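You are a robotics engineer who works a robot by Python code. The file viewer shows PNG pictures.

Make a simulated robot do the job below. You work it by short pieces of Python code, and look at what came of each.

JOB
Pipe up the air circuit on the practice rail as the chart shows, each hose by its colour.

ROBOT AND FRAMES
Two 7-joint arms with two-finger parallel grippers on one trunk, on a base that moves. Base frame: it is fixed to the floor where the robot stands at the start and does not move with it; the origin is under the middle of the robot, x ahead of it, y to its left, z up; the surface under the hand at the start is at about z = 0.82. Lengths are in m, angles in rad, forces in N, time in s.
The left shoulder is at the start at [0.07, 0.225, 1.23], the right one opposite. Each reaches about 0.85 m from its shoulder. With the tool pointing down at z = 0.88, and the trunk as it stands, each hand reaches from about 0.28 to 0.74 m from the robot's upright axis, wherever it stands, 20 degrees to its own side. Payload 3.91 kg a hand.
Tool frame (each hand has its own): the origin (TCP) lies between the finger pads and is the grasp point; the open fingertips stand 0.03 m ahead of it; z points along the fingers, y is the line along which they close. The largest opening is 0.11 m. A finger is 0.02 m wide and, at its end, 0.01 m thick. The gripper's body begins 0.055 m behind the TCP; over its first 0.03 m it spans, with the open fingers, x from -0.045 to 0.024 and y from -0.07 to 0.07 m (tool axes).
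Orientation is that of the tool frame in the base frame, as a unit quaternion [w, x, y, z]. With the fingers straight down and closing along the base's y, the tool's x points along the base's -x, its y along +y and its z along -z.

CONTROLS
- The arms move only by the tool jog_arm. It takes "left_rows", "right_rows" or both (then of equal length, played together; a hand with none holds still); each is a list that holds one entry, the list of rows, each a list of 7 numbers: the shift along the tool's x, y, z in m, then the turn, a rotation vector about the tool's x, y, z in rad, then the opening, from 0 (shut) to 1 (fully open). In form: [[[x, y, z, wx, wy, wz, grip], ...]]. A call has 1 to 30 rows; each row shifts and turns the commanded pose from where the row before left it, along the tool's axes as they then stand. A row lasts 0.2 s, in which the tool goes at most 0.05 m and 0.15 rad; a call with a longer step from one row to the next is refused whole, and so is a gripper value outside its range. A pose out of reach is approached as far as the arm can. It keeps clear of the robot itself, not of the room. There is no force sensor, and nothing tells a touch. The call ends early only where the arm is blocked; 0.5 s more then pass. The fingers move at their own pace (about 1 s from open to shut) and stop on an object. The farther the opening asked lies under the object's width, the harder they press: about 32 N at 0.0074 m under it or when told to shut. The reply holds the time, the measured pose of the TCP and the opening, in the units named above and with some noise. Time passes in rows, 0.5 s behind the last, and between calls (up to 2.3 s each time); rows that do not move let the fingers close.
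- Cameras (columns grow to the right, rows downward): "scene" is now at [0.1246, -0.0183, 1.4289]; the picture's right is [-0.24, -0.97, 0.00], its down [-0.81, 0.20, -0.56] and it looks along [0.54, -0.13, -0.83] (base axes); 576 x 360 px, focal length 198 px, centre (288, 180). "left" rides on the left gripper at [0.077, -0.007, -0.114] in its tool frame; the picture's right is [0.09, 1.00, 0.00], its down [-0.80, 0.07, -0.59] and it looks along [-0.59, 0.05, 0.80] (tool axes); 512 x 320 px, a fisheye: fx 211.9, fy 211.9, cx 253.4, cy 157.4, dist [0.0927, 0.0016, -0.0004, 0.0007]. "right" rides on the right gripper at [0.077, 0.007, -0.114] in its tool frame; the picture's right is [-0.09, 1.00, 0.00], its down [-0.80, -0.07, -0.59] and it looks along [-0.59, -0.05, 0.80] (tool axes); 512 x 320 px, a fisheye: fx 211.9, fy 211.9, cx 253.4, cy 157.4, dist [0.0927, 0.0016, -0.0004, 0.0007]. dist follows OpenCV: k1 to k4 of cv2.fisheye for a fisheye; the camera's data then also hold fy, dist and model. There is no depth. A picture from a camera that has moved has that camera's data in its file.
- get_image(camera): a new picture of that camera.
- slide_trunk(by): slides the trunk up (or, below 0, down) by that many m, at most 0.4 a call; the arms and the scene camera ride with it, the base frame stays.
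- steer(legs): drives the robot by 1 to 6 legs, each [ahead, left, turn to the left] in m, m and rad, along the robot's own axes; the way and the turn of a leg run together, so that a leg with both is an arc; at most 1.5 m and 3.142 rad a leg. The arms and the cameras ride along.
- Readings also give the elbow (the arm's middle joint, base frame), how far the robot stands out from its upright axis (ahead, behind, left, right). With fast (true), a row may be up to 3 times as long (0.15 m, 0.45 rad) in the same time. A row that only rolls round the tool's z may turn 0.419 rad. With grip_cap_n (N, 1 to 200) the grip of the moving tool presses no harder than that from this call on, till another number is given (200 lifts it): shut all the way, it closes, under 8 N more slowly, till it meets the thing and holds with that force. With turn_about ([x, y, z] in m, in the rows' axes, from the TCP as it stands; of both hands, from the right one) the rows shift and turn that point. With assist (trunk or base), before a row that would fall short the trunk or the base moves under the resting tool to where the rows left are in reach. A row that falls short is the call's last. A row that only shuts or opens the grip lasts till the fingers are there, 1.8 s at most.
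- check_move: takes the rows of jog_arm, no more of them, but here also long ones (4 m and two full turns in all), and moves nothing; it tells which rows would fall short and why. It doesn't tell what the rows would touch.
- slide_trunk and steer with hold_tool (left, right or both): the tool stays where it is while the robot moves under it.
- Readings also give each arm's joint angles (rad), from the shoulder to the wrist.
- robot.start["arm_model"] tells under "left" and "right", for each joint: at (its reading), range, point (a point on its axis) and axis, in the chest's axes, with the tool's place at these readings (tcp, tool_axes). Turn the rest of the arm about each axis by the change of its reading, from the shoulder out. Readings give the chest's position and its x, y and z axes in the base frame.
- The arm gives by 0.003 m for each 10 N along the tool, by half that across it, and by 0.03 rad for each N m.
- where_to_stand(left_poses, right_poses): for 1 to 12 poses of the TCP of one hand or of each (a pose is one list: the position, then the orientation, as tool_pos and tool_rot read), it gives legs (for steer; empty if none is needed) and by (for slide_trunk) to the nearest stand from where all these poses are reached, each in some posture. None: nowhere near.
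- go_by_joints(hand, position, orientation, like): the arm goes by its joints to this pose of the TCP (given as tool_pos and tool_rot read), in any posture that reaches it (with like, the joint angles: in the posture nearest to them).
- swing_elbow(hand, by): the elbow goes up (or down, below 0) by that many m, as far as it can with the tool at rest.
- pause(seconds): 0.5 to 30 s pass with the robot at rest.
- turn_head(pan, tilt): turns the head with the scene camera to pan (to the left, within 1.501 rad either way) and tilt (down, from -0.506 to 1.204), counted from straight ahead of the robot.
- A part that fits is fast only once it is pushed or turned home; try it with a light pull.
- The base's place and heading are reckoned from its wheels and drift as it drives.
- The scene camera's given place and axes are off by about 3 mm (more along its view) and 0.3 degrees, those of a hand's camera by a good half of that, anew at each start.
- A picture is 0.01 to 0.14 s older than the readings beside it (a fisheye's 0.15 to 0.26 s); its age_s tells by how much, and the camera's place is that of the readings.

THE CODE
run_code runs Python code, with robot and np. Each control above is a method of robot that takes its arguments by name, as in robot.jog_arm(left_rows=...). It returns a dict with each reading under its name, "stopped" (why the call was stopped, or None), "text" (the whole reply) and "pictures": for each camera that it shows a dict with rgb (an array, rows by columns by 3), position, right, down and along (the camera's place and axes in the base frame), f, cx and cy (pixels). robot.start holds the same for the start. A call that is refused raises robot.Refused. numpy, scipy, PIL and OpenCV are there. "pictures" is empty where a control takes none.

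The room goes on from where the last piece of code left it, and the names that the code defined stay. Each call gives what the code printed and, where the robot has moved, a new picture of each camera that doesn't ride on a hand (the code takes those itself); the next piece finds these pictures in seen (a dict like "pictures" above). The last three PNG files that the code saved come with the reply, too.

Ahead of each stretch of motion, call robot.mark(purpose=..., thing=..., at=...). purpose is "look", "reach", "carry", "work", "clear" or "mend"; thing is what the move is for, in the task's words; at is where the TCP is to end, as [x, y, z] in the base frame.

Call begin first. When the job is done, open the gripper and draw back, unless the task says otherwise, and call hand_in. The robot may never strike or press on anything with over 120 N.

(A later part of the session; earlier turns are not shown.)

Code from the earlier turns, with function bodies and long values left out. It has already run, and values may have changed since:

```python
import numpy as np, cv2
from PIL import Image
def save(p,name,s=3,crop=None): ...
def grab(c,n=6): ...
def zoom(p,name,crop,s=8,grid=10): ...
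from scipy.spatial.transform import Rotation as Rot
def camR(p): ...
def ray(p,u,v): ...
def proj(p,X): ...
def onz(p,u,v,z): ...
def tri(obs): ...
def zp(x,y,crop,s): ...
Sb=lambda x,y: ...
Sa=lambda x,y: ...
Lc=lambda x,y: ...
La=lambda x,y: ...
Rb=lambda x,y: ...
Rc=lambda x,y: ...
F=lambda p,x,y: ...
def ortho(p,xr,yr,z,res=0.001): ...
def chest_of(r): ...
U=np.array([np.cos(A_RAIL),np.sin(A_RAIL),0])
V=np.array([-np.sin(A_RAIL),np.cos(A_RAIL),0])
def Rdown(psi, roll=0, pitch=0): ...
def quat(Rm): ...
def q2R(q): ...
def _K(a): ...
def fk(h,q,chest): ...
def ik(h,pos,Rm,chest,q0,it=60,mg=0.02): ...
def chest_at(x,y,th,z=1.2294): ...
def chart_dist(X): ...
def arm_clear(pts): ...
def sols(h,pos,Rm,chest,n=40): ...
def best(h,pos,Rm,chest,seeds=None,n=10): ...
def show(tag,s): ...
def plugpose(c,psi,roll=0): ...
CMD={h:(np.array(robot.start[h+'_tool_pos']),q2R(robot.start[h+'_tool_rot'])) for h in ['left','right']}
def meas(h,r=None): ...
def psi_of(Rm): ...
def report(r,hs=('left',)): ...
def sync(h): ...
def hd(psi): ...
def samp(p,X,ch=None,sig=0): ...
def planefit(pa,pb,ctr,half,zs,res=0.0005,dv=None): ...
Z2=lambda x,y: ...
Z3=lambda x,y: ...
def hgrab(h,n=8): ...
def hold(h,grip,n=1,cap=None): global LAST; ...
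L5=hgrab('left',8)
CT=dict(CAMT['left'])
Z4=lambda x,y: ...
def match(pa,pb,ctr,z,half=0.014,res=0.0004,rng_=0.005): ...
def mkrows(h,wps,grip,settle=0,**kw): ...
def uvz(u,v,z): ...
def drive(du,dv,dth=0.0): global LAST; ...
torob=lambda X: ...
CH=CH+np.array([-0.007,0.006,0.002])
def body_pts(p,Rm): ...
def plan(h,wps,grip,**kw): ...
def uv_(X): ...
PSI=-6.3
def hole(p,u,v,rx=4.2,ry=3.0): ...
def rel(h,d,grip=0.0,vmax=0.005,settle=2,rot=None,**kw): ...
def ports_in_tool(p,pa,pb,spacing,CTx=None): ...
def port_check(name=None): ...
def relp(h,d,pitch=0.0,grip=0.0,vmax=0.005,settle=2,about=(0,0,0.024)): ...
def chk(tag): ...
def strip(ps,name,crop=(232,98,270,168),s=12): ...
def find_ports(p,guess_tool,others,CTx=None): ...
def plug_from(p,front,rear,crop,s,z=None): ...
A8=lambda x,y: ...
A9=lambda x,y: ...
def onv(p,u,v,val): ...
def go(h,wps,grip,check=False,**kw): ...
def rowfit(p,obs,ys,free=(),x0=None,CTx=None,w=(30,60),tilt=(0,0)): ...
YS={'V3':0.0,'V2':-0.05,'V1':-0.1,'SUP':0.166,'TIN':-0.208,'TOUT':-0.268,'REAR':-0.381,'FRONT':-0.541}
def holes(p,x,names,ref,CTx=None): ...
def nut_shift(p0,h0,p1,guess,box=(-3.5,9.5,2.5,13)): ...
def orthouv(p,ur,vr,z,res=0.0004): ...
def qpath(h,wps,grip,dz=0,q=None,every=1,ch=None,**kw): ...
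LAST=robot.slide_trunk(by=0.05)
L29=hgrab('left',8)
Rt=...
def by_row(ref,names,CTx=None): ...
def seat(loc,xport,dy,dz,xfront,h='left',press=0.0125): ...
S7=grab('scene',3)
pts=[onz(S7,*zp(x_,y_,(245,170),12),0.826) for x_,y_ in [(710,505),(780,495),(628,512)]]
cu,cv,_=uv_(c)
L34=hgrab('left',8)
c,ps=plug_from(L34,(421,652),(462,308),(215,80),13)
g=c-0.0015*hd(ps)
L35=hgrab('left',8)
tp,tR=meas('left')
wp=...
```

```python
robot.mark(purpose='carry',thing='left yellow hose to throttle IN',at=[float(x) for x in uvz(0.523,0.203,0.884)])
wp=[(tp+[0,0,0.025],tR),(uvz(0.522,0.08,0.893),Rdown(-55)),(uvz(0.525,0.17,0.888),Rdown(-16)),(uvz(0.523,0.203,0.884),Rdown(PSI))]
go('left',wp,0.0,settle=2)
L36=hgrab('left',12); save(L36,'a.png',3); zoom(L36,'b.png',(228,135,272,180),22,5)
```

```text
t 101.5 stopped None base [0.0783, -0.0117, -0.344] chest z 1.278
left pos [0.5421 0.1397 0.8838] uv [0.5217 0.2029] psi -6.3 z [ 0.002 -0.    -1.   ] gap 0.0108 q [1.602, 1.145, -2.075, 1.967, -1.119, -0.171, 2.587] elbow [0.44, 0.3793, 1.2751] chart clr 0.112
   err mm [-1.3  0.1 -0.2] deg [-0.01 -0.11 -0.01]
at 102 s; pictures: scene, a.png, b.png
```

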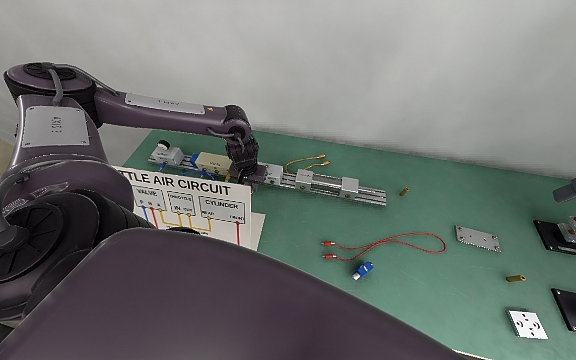

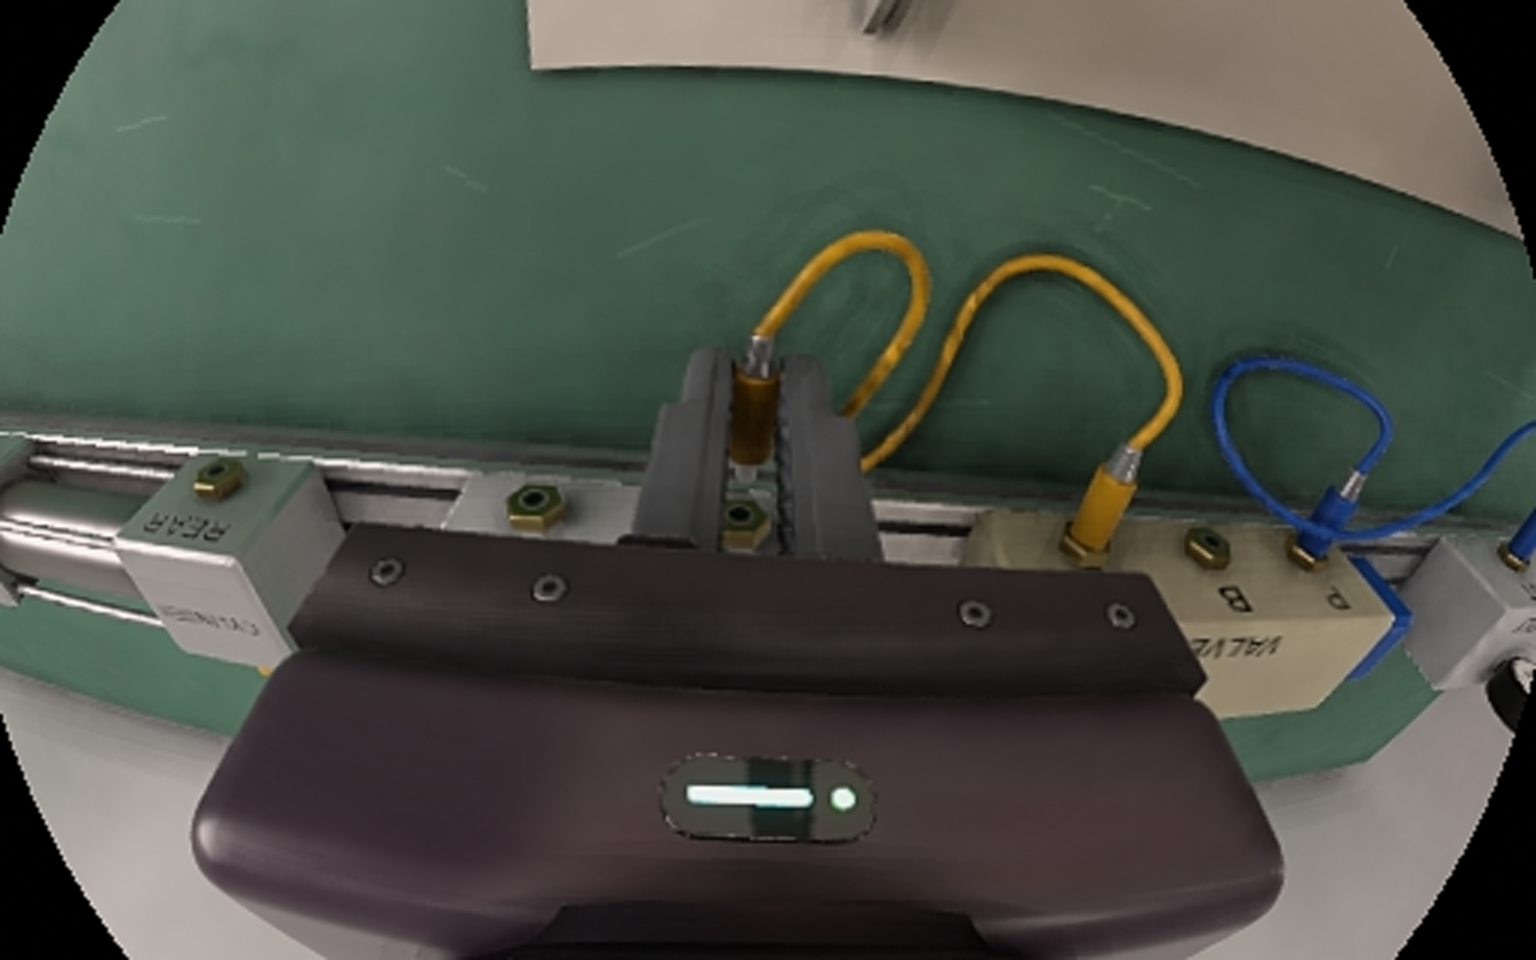

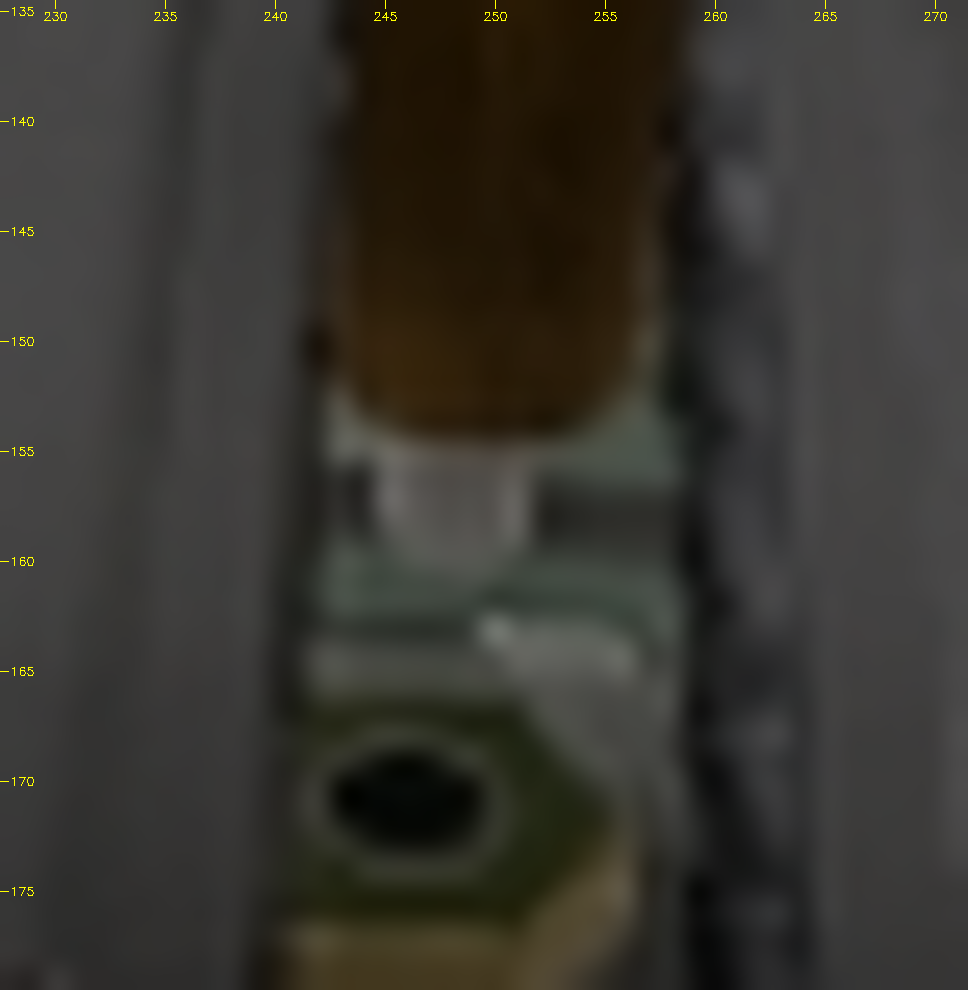

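```python
def close_in(p,ref,names,xfront,xg,h='left',CTx=None):
    CTx=CTx or CT
    o=holes(p,[xg,0,0.024],[ref]+names,ref,CTx); x,e=rowfit(p,o,YS,w=(3,3),CTx=CTx); print('pre',x,e)
    assert np.abs(e).max()<0.6
    gap=xfront-0.0095-x[0]; sync(h)
    rel(h,[-(gap-0.004),x[1],x[2]-0.024],vmax=0.005,rot=[0,0,-x[3]*0.7])
    q=hgrab(h,12); zoom(q,'b.png',(228,135,272,180),22,5)
    o=holes(q,[xfront-0.0135,0,0.024],[ref]+names,ref,CTx); x,e=rowfit(q,o,YS,w=(3,3),CTx=CTx); print('near',x,e)
    assert np.abs(e).max()<0.6
    return x,q
xfront=onz(CT,249.3,154.7,0.018)[0]; print(xfront)
robot.mark(purpose='work',thing='left yellow hose into throttle IN',at=[float(x) for x in uvz(0.542,0.202,0.884)])
x,L37=close_in(L36,'TIN',['TOUT','REAR','V2'],xfront,-0.0385)
if abs(x[1])<0.002 and abs(x[2]-0.024)<0.002:
    ok,pics=seat(by_row('TIN',['TOUT','REAR','V2']),x[0],x[1],x[2]-0.024,xfront)
```

```text
-0.016948922999189098
pre [-0.0384 -0.0013  0.0239  0.0031 -0.006 ] [-0.06 -0.03  0.07  0.01 -0.03  0.01  0.01  0.01  0.01 -0.02]
t 102.8 stopped None base [0.0783, -0.0117, -0.344] chest z 1.278
left pos [0.5506 0.1389 0.8829] uv [0.5303 0.2031] psi -6.3 z [ 0.004  0.002 -1.   ] gap 0.0108 q [1.6, 1.129, -2.068, 1.941, -1.122, -0.159, 2.576] elbow [0.4427, 0.3747, 1.2728] chart clr 0.119
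   err mm [ 0.7  1.4 -1. ] deg [ 0.11 -0.12 -0.12]
near [-0.0307 -0.0001  0.0244  0.0052 -0.0043] [-0.06  0.07  0.06  0.03 -0.02 -0.06  0.02 -0.05  0.02 -0.01]
t 104.0 stopped None base [0.0782, -0.0117, -0.344] chest z 1.2788
left pos [0.5574 0.1371 0.8833] uv [0.5372 0.2021] psi -6.3 z [-0.004  0.006 -1.   ] gap 0.0108 q [1.595, 1.103, -2.059, 1.897, -1.127, -0.134, 2.566] elbow [0.4452, 0.3692, 1.2719] chart clr 0.130
   err mm [-4.1  1.  -0.3] deg [ 0.36  0.32 -0.12]
    fit [-0.0233 -0.0003  0.0238] [ 0.0061 -0.0042] res 0.07
ENTER depth 3.2 mm
t 104.9 stopped None base [0.077, -0.0132, -0.345] chest z 1.2784
left pos [0.5632 0.1377 0.8828] uv [0.5429 0.2034] psi -6.5 z [-0.006  0.008 -1.   ] gap 0.0108 q [1.59, 1.082, -2.053, 1.859, -1.131, -0.117, 2.548] elbow [0.4495, 0.3652, 1.2727] chart clr 0.136
   err mm [-12.3   3.1  -0.8] deg [ 0.62  1.63 -0.35]
    fit [-0.0173 -0.0002  0.0239] [0.0098 0.0007] res 0.09
PRESS gap 0.3 mm
t 105.6 stopped None base [0.0745, -0.0116, -0.349] chest z 1.2795
left pos [0.5629 0.1375 0.8826] uv [0.5427 0.2032] psi -6.0 z [ 0.002  0.008 -1.   ] gap 0.0108 q [1.588, 1.101, -2.046, 1.892, -1.134, -0.141, 2.571] elbow [0.4481, 0.3687, 1.273] chart clr 0.134
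   err mm [ 1.4  1.4 -0.7] deg [ 0.46 -0.02  0.23]
    fit [-0.0174 -0.0001  0.0239] [0.0003 0.0056] res 0.05
PULL gap 0.4 mm
at 106 s; pictures: scene, b.png, a.png
```

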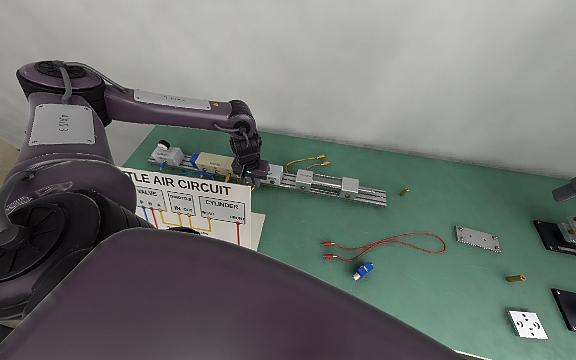

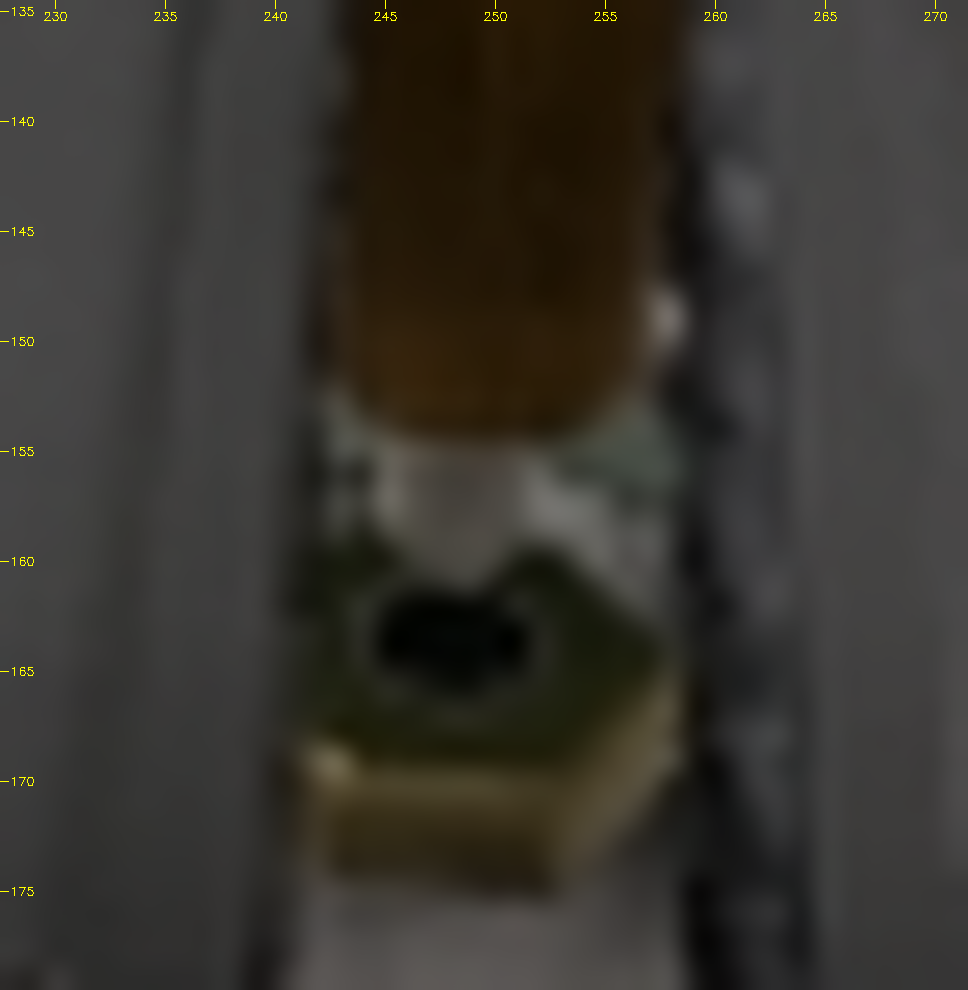

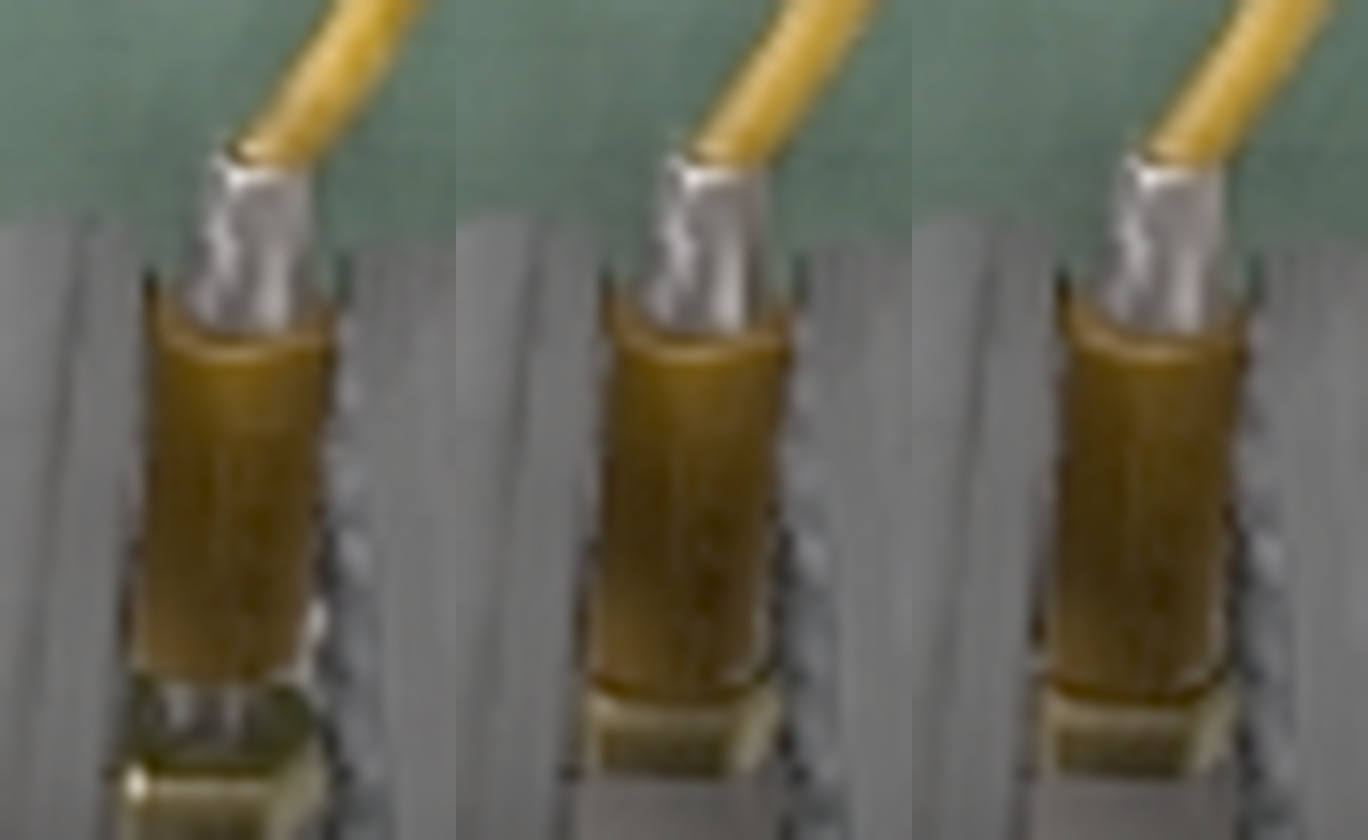

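```python
VP={k:0.4112+YS[k] for k in YS}; print(VP)
print('base uv',uv_(np.r_[LAST['robot x, y, heading'][:2],0]))
for (bu,bv) in [(0.08,-0.09),(0.085,-0.13)]:
    b=uvz(bu,bv,0); ch=chest_at(b[0],b[1],-0.347,1.28); print('---',bu,bv)
    show('y2a',best('left',*plugpose(uvz(0.7205,-0.041,0.826),-62),ch,n=6))
    for k in ['TOUT','REAR','V2']: show(k,best('left',uvz(0.535,VP[k],0.884),Rdown(PSI),ch,n=8))
    show('free',best('left',*plugpose(uvz(0.49,-0.17,0.826),-85),ch,n=6))
    show('r_a L',best('left',*plugpose(uvz(0.395,-0.083,0.826),99),ch,n=6))
    show('r_b R',best('right',*plugpose(uvz(0.358,-0.093,0.826),99),ch,n=8))
    show('FRONT R',best('right',uvz(0.535,-0.13,0.884),Rdown(PSI),ch,n=10))
    show('FRONT L',best('left',uvz(0.535,-0.13,0.884),Rdown(PSI),ch,n=10))
```

```text
{'V3': 0.4112, 'V2': 0.3612, 'V1': 0.31120000000000003, 'SUP': 0.5760000000000001, 'TIN': 0.20270000000000002, 'TOUT': np.float64(0.14321928322896404), 'REAR': np.float64(0.028184923016772), 'FRONT': -0.12980000000000003}
base uv [ 0.0753 -0.0027  0.    ]
--- 0.08 -0.09
y2a ([1.55, 0.19, -2.39, 0.87, -0.87, 0.48, 1.7], 'elb', [0.51, 0.03, 1.26], 'clr 0.189 m 0.17')
TOUT ([1.74, 1.16, -2.26, 1.92, -1.05, -0.11, 2.52], 'elb', [0.43, 0.3, 1.29], 'clr 0.126 m 0.31')
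REAR ([1.42, 0.88, -1.84, 1.86, -1.23, -0.19, 2.77], 'elb', [0.48, 0.23, 1.25], 'clr 0.144 m 0.24')
V2 ([1.43, 1.59, -1.88, 1.6, -1.13, -0.01, 1.82], 'elb', [0.33, 0.37, 1.27], 'clr 0.121 m 0.34')
free ([1.63, 0.1, -2.22, 1.6, -0.92, 0.04, 1.93], 'elb', [0.5, 0.0, 1.29], 'clr 0.212 m 0.34')
r_a L ([1.82, 0.1, -2.49, 2.08, -0.66, -0.15, -0.86], 'elb', [0.49, 0.01, 1.34], 'clr 0.207 m 0.08')
r_b R ([1.68, -0.23, -2.24, 1.83, -0.87, -0.06, 1.5], 'elb', [0.36, -0.35, 1.3], 'clr 0.229 m 0.17')
FRONT R ([1.38, -0.02, -1.77, 1.23, -1.32, -0.11, 2.59], 'elb', [0.34, -0.41, 1.22], 'clr 0.296 m 0.14')
FRONT L ([1.84, 0.13, -2.41, 1.67, -0.75, 0.2, -2.97], 'elb', [0.5, 0.02, 1.35], 'clr 0.245 m 0.03')
--- 0.085 -0.13
y2a ([1.53, 0.34, -2.26, 0.95, -0.96, 0.35, 1.57], 'elb', [0.51, 0.03, 1.26], 'clr 0.189 m 0.31')
TOUT ([1.63, 1.31, -2.1, 1.91, -1.11, -0.14, 2.37], 'elb', [0.4, 0.29, 1.28], 'clr 0.126 m 0.35')
REAR ([1.88, 0.82, -2.47, 1.96, -0.88, -0.03, 2.83], 'elb', [0.48, 0.18, 1.33], 'clr 0.166 m 0.10')
V2 ([1.15, 1.61, -1.62, 1.51, -1.1, 0.05, 1.71], 'elb', [0.32, 0.33, 1.28], 'clr 0.121 m 0.36')
free ([1.49, 0.31, -2.04, 1.7, -1.09, -0.13, 1.8], 'elb', [0.51, 0.02, 1.25], 'clr 0.185 m 0.38')
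r_a L ([1.81, 0.24, -2.53, 2.16, -0.67, -0.23, -0.95], 'elb', [0.5, 0.01, 1.34], 'clr 0.207 m 0.04')
r_b R ([1.45, -0.22, -2.05, 1.7, -1.13, -0.17, 1.41], 'elb', [0.36, -0.39, 1.24], 'clr 0.230 m 0.18')
FRONT R ([1.47, -0.17, -1.93, 1.19, -1.22, 0.04, 2.71], 'elb', [0.36, -0.41, 1.25], 'clr 0.296 m 0.24')
FRONT L ([1.93, 0.17, -2.54, 1.79, -0.63, 0.18, -2.95], 'elb', [0.49, -0.01, 1.37], 'clr 0.261 m 0.03')
at 106 s; pictures: none, as the robot has not moved
```

```python
robot.mark(purpose='clear',thing='left yellow hose in throttle IN',at=[float(x) for x in uvz(0.60,0.17,0.97)])
hold('left',0.028)
L38=hgrab('left',6); zoom(L38,'c.png',(215,95,295,175),13)
sync('left'); tp,tR=CMD['left']
wp=[(tp+[0,0,0.035],tR),(uvz(0.555,0.195,0.95),Rdown(-12)),(uvz(0.62,0.16,0.97),Rdown(-30))]
plan('left',wp,0.03)
go('left',wp,0.03)
robot.mark(purpose='reach',thing='right yellow hose',at=[float(x) for x in uvz(0.7205,-0.041,0.85)])
drive(0.008,-0.108)
L39=hgrab('left',8); save(L39,'a.png',3)
Image.fromarray(orthouv(L39,(0.6,0.85),(-0.12,0.2),0.826,0.0003)).save('b.png')
```

```text
t 106.4 stopped None base [0.074, -0.0117, -0.349] chest z 1.279
left pos [0.562  0.135  0.8821] uv [0.5421 0.2006] psi -6.3 z [ 0.006  0.004 -1.   ] gap 0.0278 q [1.585, 1.105, -2.046, 1.899, -1.126, -0.147, 2.567] elbow [0.4497, 0.3717, 1.2734] chart clr 0.131
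6 rows: every row is in reach
  min arm-axis clr 0.135, hand clr 0.034 end q [ 1.75  0.89 -1.97  1.67 -1.3   0.09  2.16] elbow [0.48 0.32 1.31]
t 108.1 stopped None base [0.074, -0.0116, -0.349] chest z 1.2808
left pos [0.6335 0.0878 0.9693] uv [0.6186 0.1622] psi -30.0 z [ 0.  0. -1.] gap 0.0298 q [1.763, 0.906, -1.981, 1.689, -1.299, 0.086, 2.161] elbow [0.4787, 0.3175, 1.3124] chart clr 0.209
   err mm [-1.1  2.3 -0.7] deg [ 0.    0.   -0.02]
t 109.9 stopped None base [0.073, -0.121, -0.341] chest z 1.281
left pos [ 0.6301 -0.0209  0.9705] uv [0.6281 0.0539] psi -30.0 z [ 0.  0. -1.] gap 0.0298 q [1.761, 0.906, -1.981, 1.691, -1.297, 0.084, 2.164] elbow [0.4768, 0.2124, 1.3113] chart clr 0.222
right pos [ 0.3599 -0.5857  1.2333] uv [ 0.4267 -0.539 ] psi -19.8 z [-0.002  0.002 -1.   ] gap 0.1101 q [-0.195, 2.423, 0.391, 1.859, -1.353, 0.812, 2.215] elbow [0.0591, -0.5568, 1.5054] chart clr 0.605
at 110 s; pictures: scene, c.png, a.png, b.png
```

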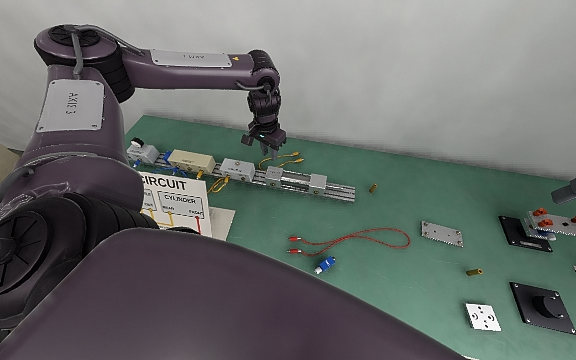

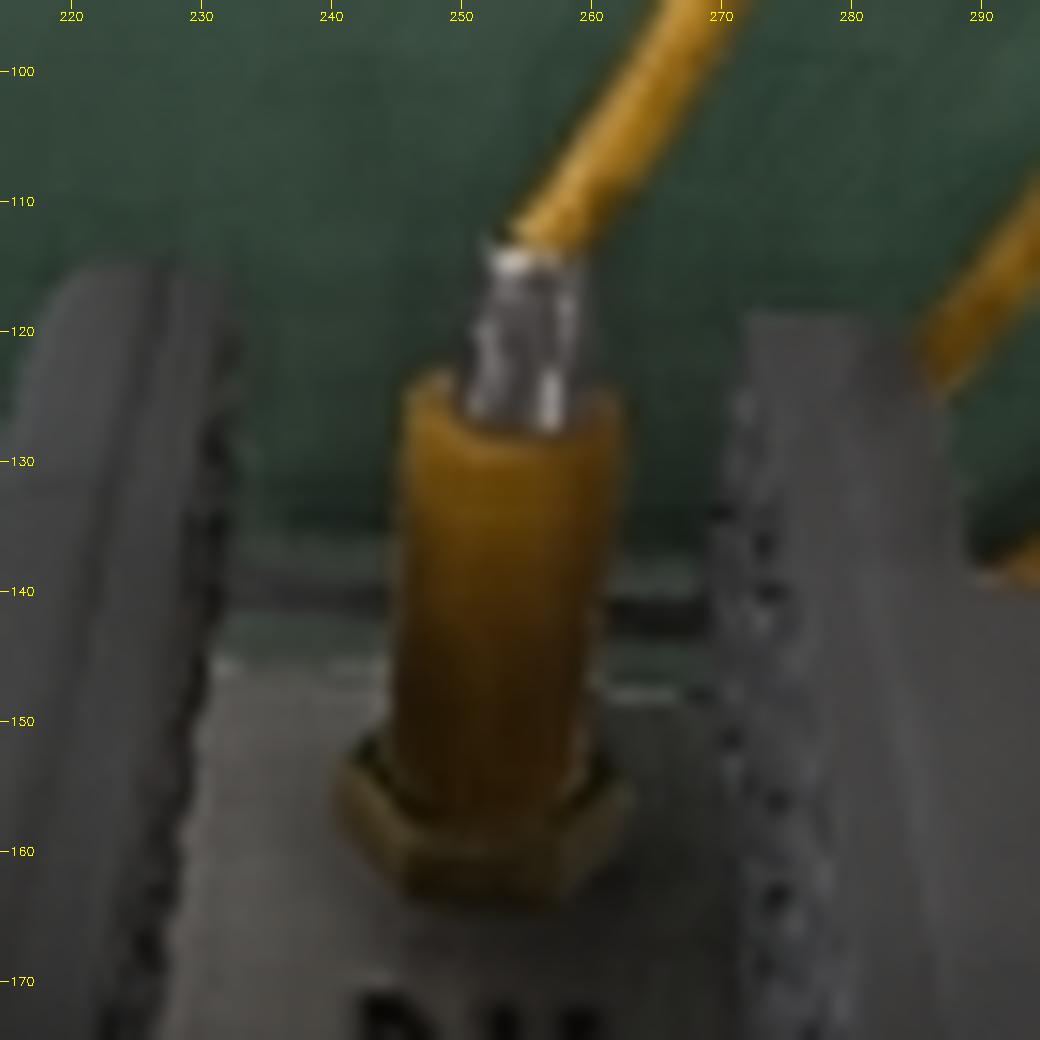

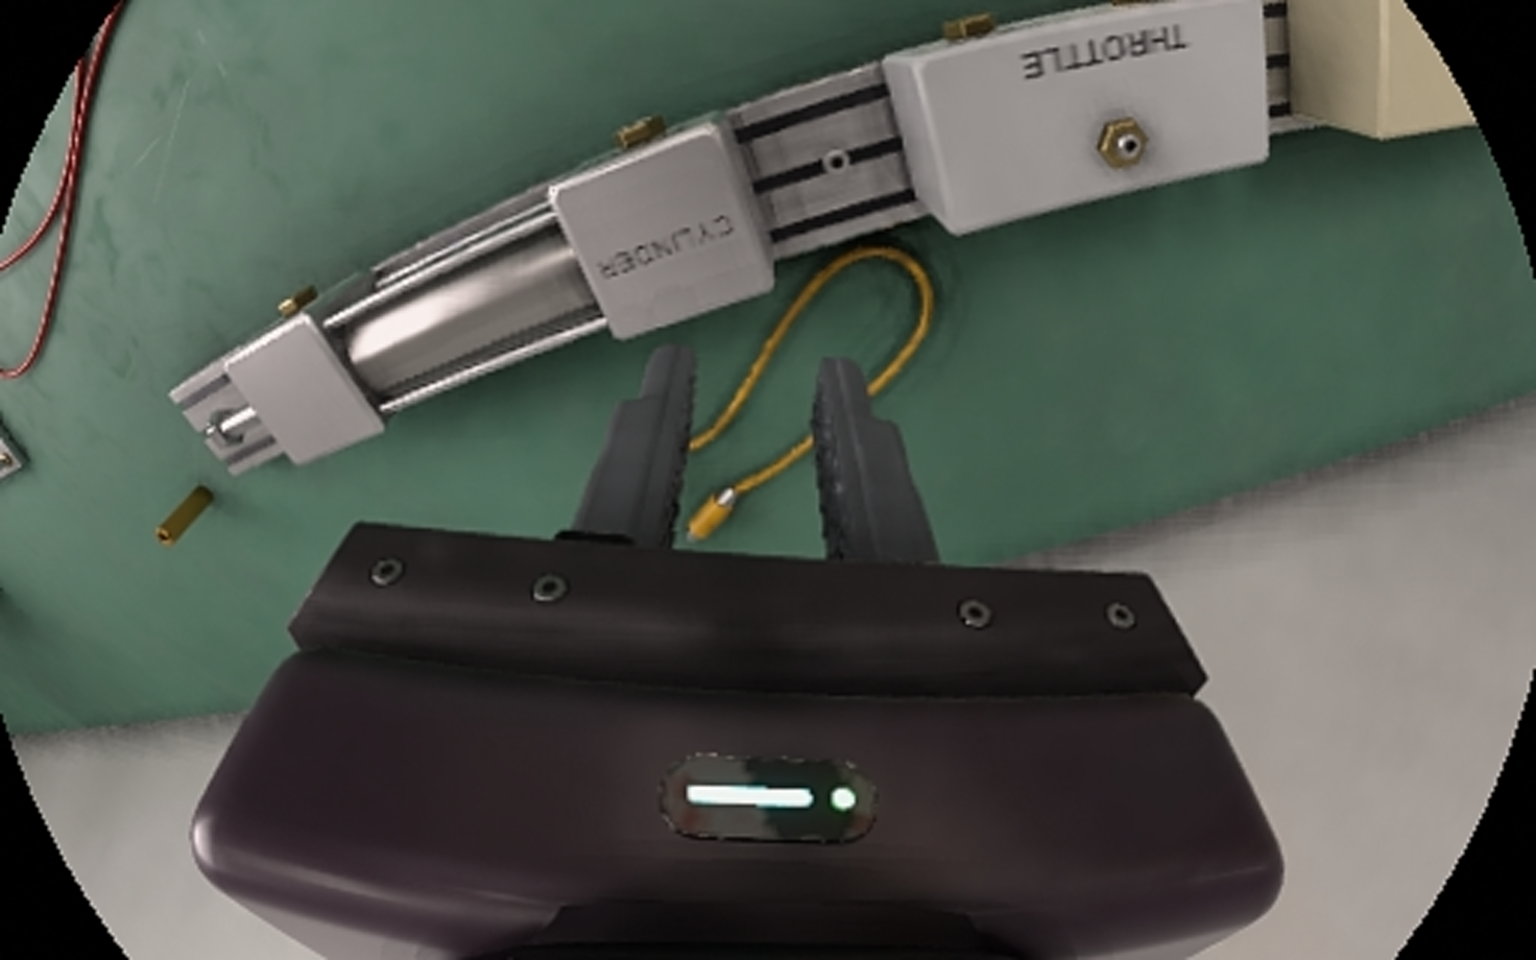

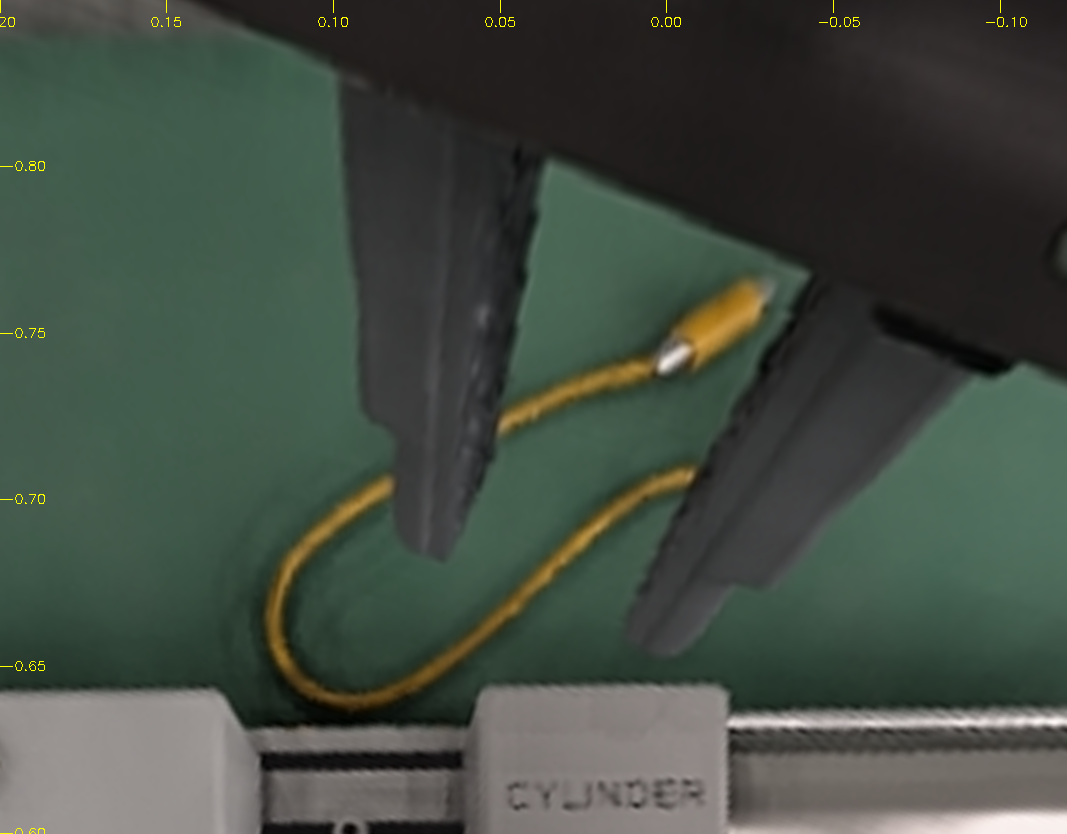

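```python
wp=[(uvz(0.695,-0.01,0.92),Rdown(-55)),(uvz(0.7195,-0.037,0.878),Rdown(-61.6))]
plan('left',wp,0.03,settle=2,vmax=0.035)
go('left',wp,0.03,settle=2,vmax=0.035)
L40=hgrab('left',8); zoom(L40,'b.png',(215,80,295,160),13)
```

```text
8 rows: every row is in reach
  min arm-axis clr 0.188, hand clr 0.142 end q [ 1.54  0.36 -2.12  0.96 -1.09  0.28  1.53] elbow [0.51 0.05 1.26]
t 112.6 stopped None base [0.073, -0.1207, -0.341] chest z 1.2842
left pos [ 0.711  -0.1224  0.8775] uv [ 0.7205 -0.0374] psi -61.6 z [-0.001 -0.002 -1.   ] gap 0.0298 q [1.539, 0.374, -2.105, 0.986, -1.084, 0.264, 1.527] elbow [0.5123, 0.0598, 1.2662] chart clr 0.190
   err mm [ 0.9 -0.5 -0.5] deg [-0.1   0.06  0.01]
at 113 s; pictures: scene, b.png
```

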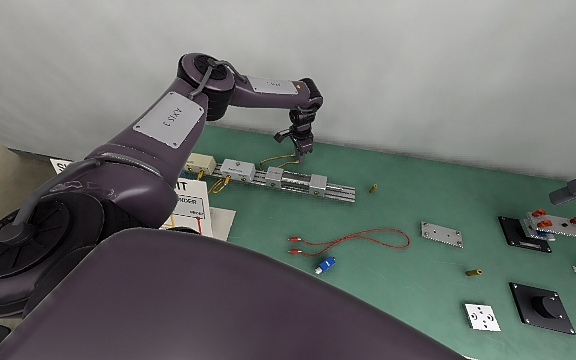

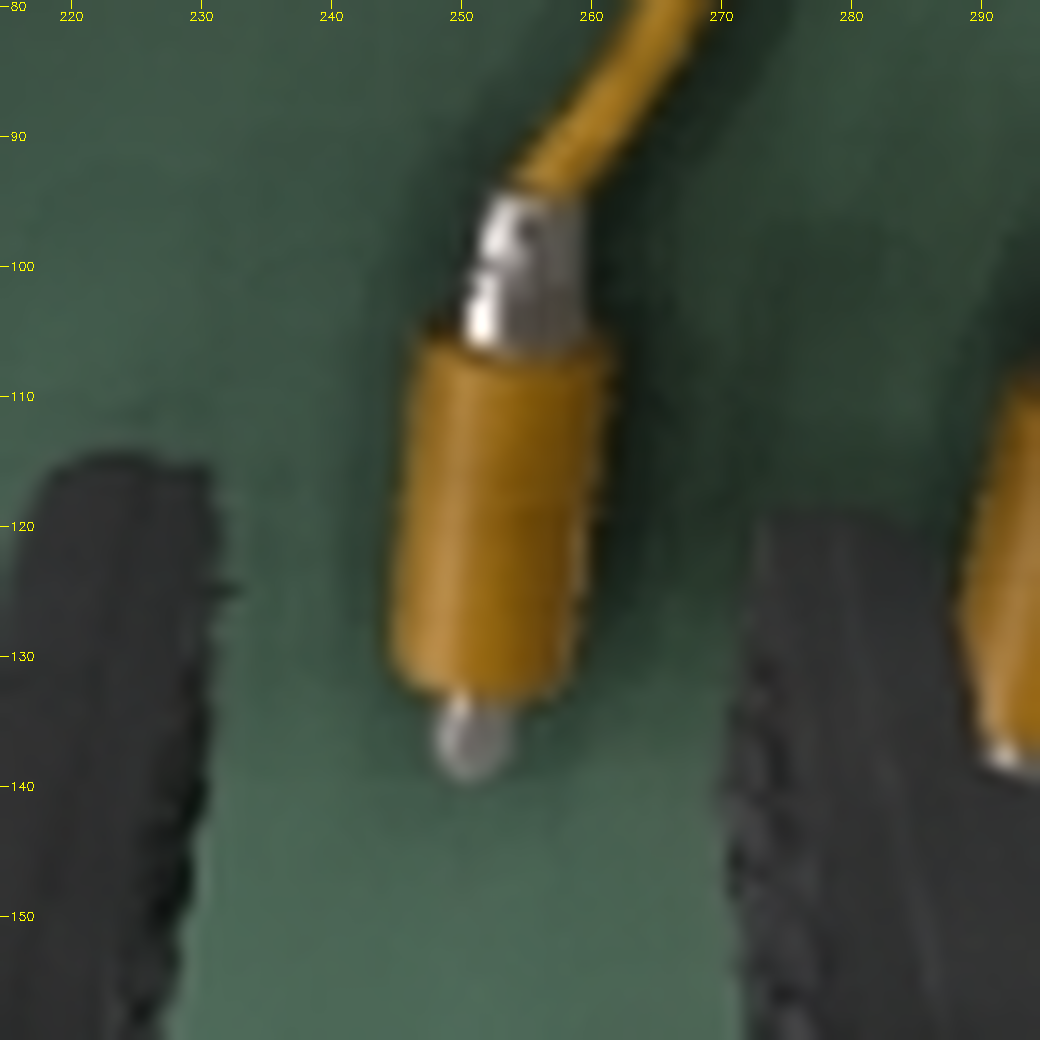

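```python
c,ps=plug_from(L40,(484,703),(516,366),(215,80),13)
sync('left')
g=c-0.0012*hd(ps)
go('left',[([g[0],g[1],0.864],Rdown(ps)),([g[0],g[1],0.8488],Rdown(ps))],0.03,vmax=0.012,ease=False)
hold('left',0.0)
L41=hgrab('left',8); strip([L5,L29,L41],'a.png',s=12)
def seq(h,segs,start=None):
    """segs: (pos,R,n rows) -> poses"""
    p0,R0=start or CMD[h]; out=[]
    for p1,R1,n in segs:
        rv=Rot.from_matrix(R0.T@R1).as_rotvec(); p1=np.array(p1,float)
        out+=[(p0+(p1-p0)*k/n,R0@Rot.from_rotvec(rv*k/n).as_matrix()) for k in range(1,n+1)]; p0,R0=p1,R1
    return out
def rows_of(h,poses,grip,start=None):
    p,Rm=start or CMD[h]; rows=[]
    for P_,R_ in poses:
        rows.append([float(x) for x in np.r_[Rm.T@(P_-p),Rot.from_matrix(Rm.T@R_).as_rotvec(),grip/0.11]]); p,Rm=P_,R_
    return rows
def simposes(h,poses,every=2,q=None):
    q=np.array(LAST[h+'_joint angles']) if q is None else q; ch=chest_of(LAST)
    for i,(p,Rm) in enumerate(poses):
        q,ok=ik(h,p,Rm,ch,q,30,0.0)
        if i%every==0 or i==len(poses)-1 or not ok: print('   ',i,uv_(p).round(3),'%.0f'%psi_of(Rm),q.round(2),ok,'%.3f %.3f'%(arm_clear(fk(h,q,ch)[0]),chart_dist(body_pts(p,Rm)).min()))
    return q
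def runposes(h,poses,grip,fast=False):
    global LAST
    for i in range(0,len(poses),30):
        rows=rows_of(h,poses[i:i+30],grip); a={h+'_rows':[rows]}
        if fast: a['fast']=True
        LAST=robot.jog_arm(**a); CMD[h]=poses[i:i+30][-1]
        if 'out of reach' in LAST['text'] or 'short by' in LAST['text'] or LAST['stopped']:
            print(LAST['text']); sync(h); raise RuntimeError('move fell short')
    report(LAST,(h,)); print('   err mm',((meas(h)[0]-CMD[h][0])*1000).round(1))
sync('left'); tp,tR=CMD['left']
poses=seq('left',[(tp+[0,0,0.02],tR,1),(tp+[0,0,0.06],tR,1),(uvz(0.745,-0.04,1.14),Rt(-65,-24),5),(uvz(0.745,-0.045,1.28),Rt(-68,-33),4),(uvz(0.51,-0.24,1.28),Rt(-75,-22),12),(uvz(0.505,-0.24,1.19),Rt(-72,-14),3)])
q=simposes('left',poses)
print(robot.check_move(left_rows=[rows_of('left',poses,0)])['text'])
```

```text
front [ 0.7294 -0.0461  0.832 ] len 0.0244 psi -61.5 in tool [-0.0001  0.0023  0.0455]
t 113.7 stopped None base [0.073, -0.1207, -0.341] chest z 1.2841
left pos [ 0.7101 -0.12    0.8498] uv [ 0.7193 -0.0351] psi -61.6 z [ 0.  0. -1.] gap 0.0299 q [1.477, 0.344, -2.112, 0.915, -1.044, 0.26, 1.508] elbow [0.5076, 0.0512, 1.2466] chart clr 0.178
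   err mm [-2.3  0.4  1. ] deg [ 0.   0.  -0.1]
t 114.4 stopped None base [0.073, -0.1207, -0.341] chest z 1.2841
left pos [ 0.71   -0.1182  0.8494] uv [ 0.719  -0.0333] psi -61.6 z [-0.001 -0.002 -1.   ] gap 0.0112 q [1.477, 0.346, -2.112, 0.916, -1.045, 0.262, 1.506] elbow [0.5097, 0.0507, 1.2448] chart clr 0.178
    0 [ 0.719 -0.033  0.869] -62 [ 1.51  0.35 -2.1   0.94 -1.08  0.27  1.51] True 0.185 0.253
    2 [ 0.724 -0.035  0.956] -62 [ 1.69  0.47 -2.05  1.18 -1.17  0.19  1.57] True 0.218 0.241
    4 [ 0.735 -0.037  1.048] -64 [ 1.87  0.55 -2.01  1.37 -1.23  0.09  1.63] True 0.246 0.247
    6 [ 0.745 -0.04   1.14 ] -67 [ 2.04  0.59 -1.97  1.47 -1.29  0.03  1.64] True 0.265 0.270
    8 [ 0.745 -0.042  1.21 ] -70 [ 2.15  0.58 -1.93  1.47 -1.36  0.04  1.61] True 0.276 0.300
    10 [ 0.745 -0.045  1.28 ] -72 [ 2.26  0.55 -1.9   1.42 -1.42  0.07  1.56] True 0.284 0.339
    12 [ 0.706 -0.077  1.28 ] -73 [ 2.29  0.5  -1.87  1.51 -1.47  0.11  1.66] True 0.286 0.332
    14 [ 0.667 -0.11   1.28 ] -73 [ 2.35  0.43 -1.89  1.59 -1.47  0.2   1.78] True 0.289 0.332
    16 [ 0.628 -0.142  1.28 ] -74 [ 2.4   0.35 -1.88  1.63 -1.46  0.29  1.88] True 0.290 0.339
    18 [ 0.588 -0.175  1.28 ] -75 [ 2.43  0.26 -1.86  1.66 -1.47  0.37  1.97] True 0.290 0.352
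    20 [ 0.549 -0.208  1.28 ] -76 [ 2.46  0.16 -1.82  1.65 -1.47  0.45  2.05] True 0.290 0.371
    22 [ 0.51 -0.24  1.28] -76 [ 2.49  0.06 -1.78  1.63 -1.47  0.53  2.11] True 0.290 0.395
    24 [ 0.507 -0.24   1.22 ] -74 [ 2.37  0.08 -1.8   1.69 -1.4   0.49  2.22] True 0.290 0.358
    25 [ 0.505 -0.24   1.19 ] -73 [ 2.3   0.08 -1.81  1.71 -1.36  0.46  2.26] True 0.290 0.341
every row is in reach
at 115 s; pictures: scene, a.png
```

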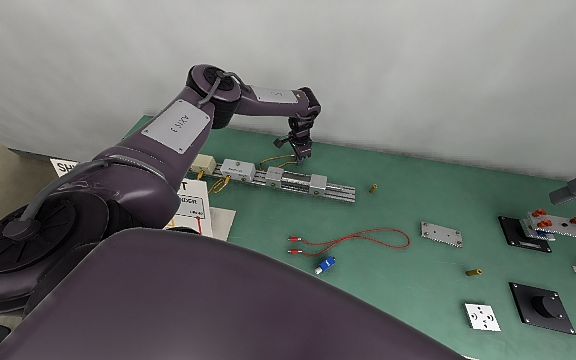

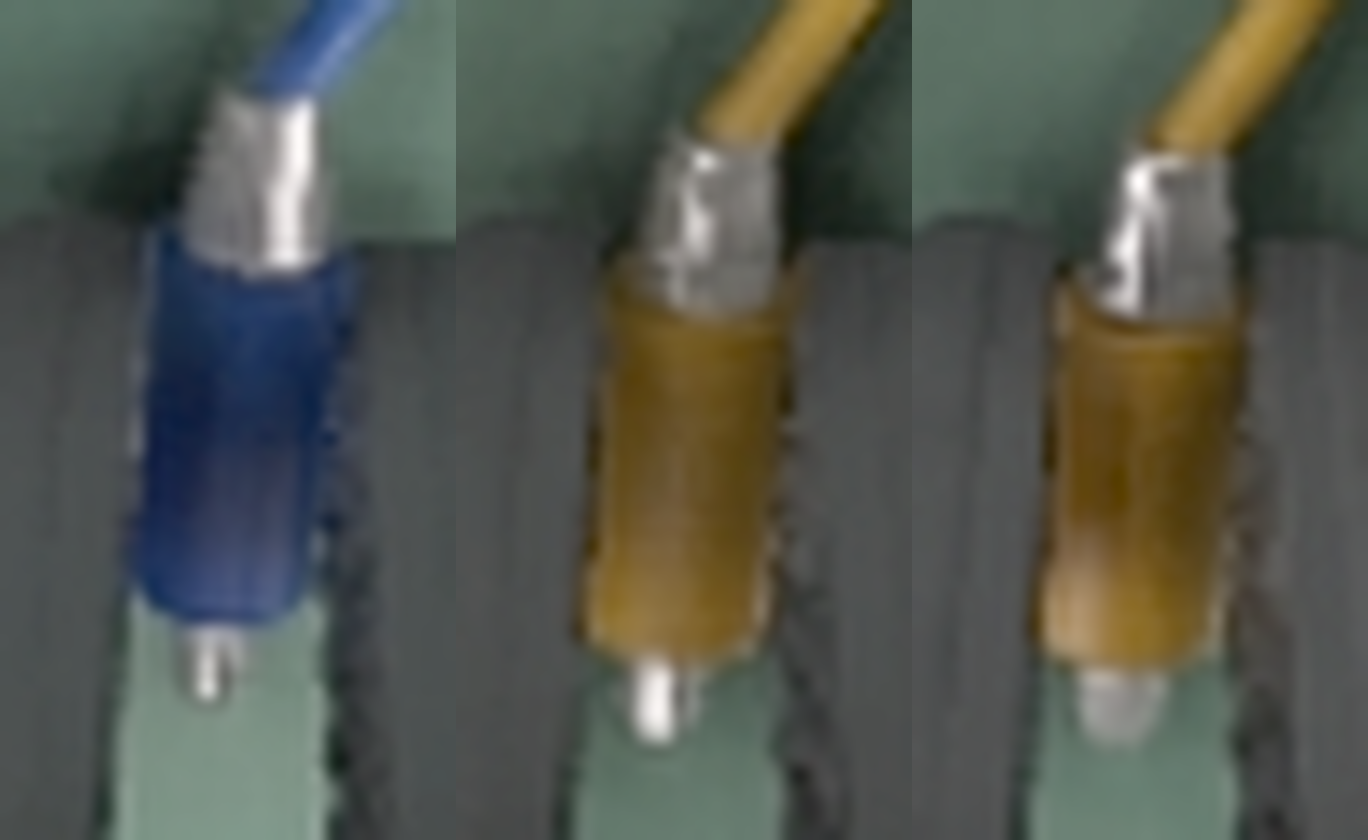

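```python
CH=CH+0.003*V
robot.mark(purpose='carry',thing='right yellow hose to throttle OUT',at=[float(x) for x in uvz(0.522,0.146,0.884)])
poses+=seq('left',[(uvz(0.508,-0.17,1.11),Rt(-64,-5),3)],start=poses[-1])
wp=[(uvz(0.53,0.01,0.965),Rdown(-40)),(uvz(0.526,0.105,0.90),Rdown(-16)),(uvz(0.522,0.146,0.884),Rdown(PSI))]
rest=mkrows('left',wp,0,start=poses[-1],vmax=0.035,settle=2)[1]
simposes('left',rest,q=simposes('left',poses,every=100))
runposes('left',poses,0.0)
Sx=grab('scene',1); save(Sx,'c.png',2)
runposes('left',rest,0.0)
L42=hgrab('left',12); save(L42,'a.png',3); zoom(L42,'b.png',(228,135,272,180),22,5)
```

```text
0 [ 0.719 -0.033  0.869] -62 [ 1.51  0.35 -2.1   0.94 -1.08  0.27  1.51] True 0.185 0.254
    28 [ 0.508 -0.17   1.11 ] -64 [ 2.14  0.32 -1.9   1.91 -1.28  0.38  2.36] True 0.280 0.248
    0 [ 0.51  -0.157  1.1  ] -62 [ 2.12  0.36 -1.91  1.94 -1.27  0.35  2.38] True 0.278 0.233
    2 [ 0.516 -0.107  1.059] -56 [ 2.06  0.51 -2.    2.03 -1.24  0.25  2.42] True 0.269 0.175
    4 [ 0.522 -0.056  1.018] -49 [ 2.01  0.66 -2.09  2.07 -1.2   0.16  2.42] True 0.236 0.121
    6 [ 0.528 -0.005  0.977] -42 [ 1.96  0.8  -2.19  2.07 -1.15  0.07  2.38] True 0.190 0.078
    8 [0.528 0.048 0.939] -30 [ 1.91  0.95 -2.28  2.05 -1.1  -0.02  2.41] True 0.151 0.044
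    10 [0.526 0.102 0.902] -17 [ 1.85  1.1  -2.35  2.01 -1.04 -0.1   2.45] True 0.123 0.030
    12 [0.522 0.146 0.884] -6 [ 1.84  1.23 -2.39  1.98 -1.01 -0.13  2.48] True 0.113 0.030
    14 [0.522 0.146 0.884] -6 [ 1.84  1.23 -2.39  1.98 -1.01 -0.13  2.48] True 0.113 0.030
t 120.9 stopped None base [0.073, -0.1207, -0.341] chest z 1.2813
left pos [ 0.484  -0.2309  1.1087] uv [ 0.5079 -0.172 ] psi -64.3 z [ 0.089 -0.009 -0.996] gap 0.0112 q [2.276, 0.276, -2.028, 1.943, -1.127, 0.454, 2.423] elbow [0.4503, 0.0479, 1.4643] chart clr 0.286
   err mm [-0.3 -1.9 -1.3]
t 125.4 stopped None base [0.073, -0.1207, -0.341] chest z 1.2792
left pos [0.5376 0.0824 0.8838] uv [0.5241 0.1455] psi -6.5 z [ 0.004  0.002 -1.   ] gap 0.0112 q [1.66, 1.292, -2.147, 1.979, -1.103, -0.173, 2.442] elbow [0.4043, 0.3013, 1.278] chart clr 0.110
   err mm [ 2.  -0.8 -0.2]
at 125 s; pictures: scene, c.png, a.png, b.png
```

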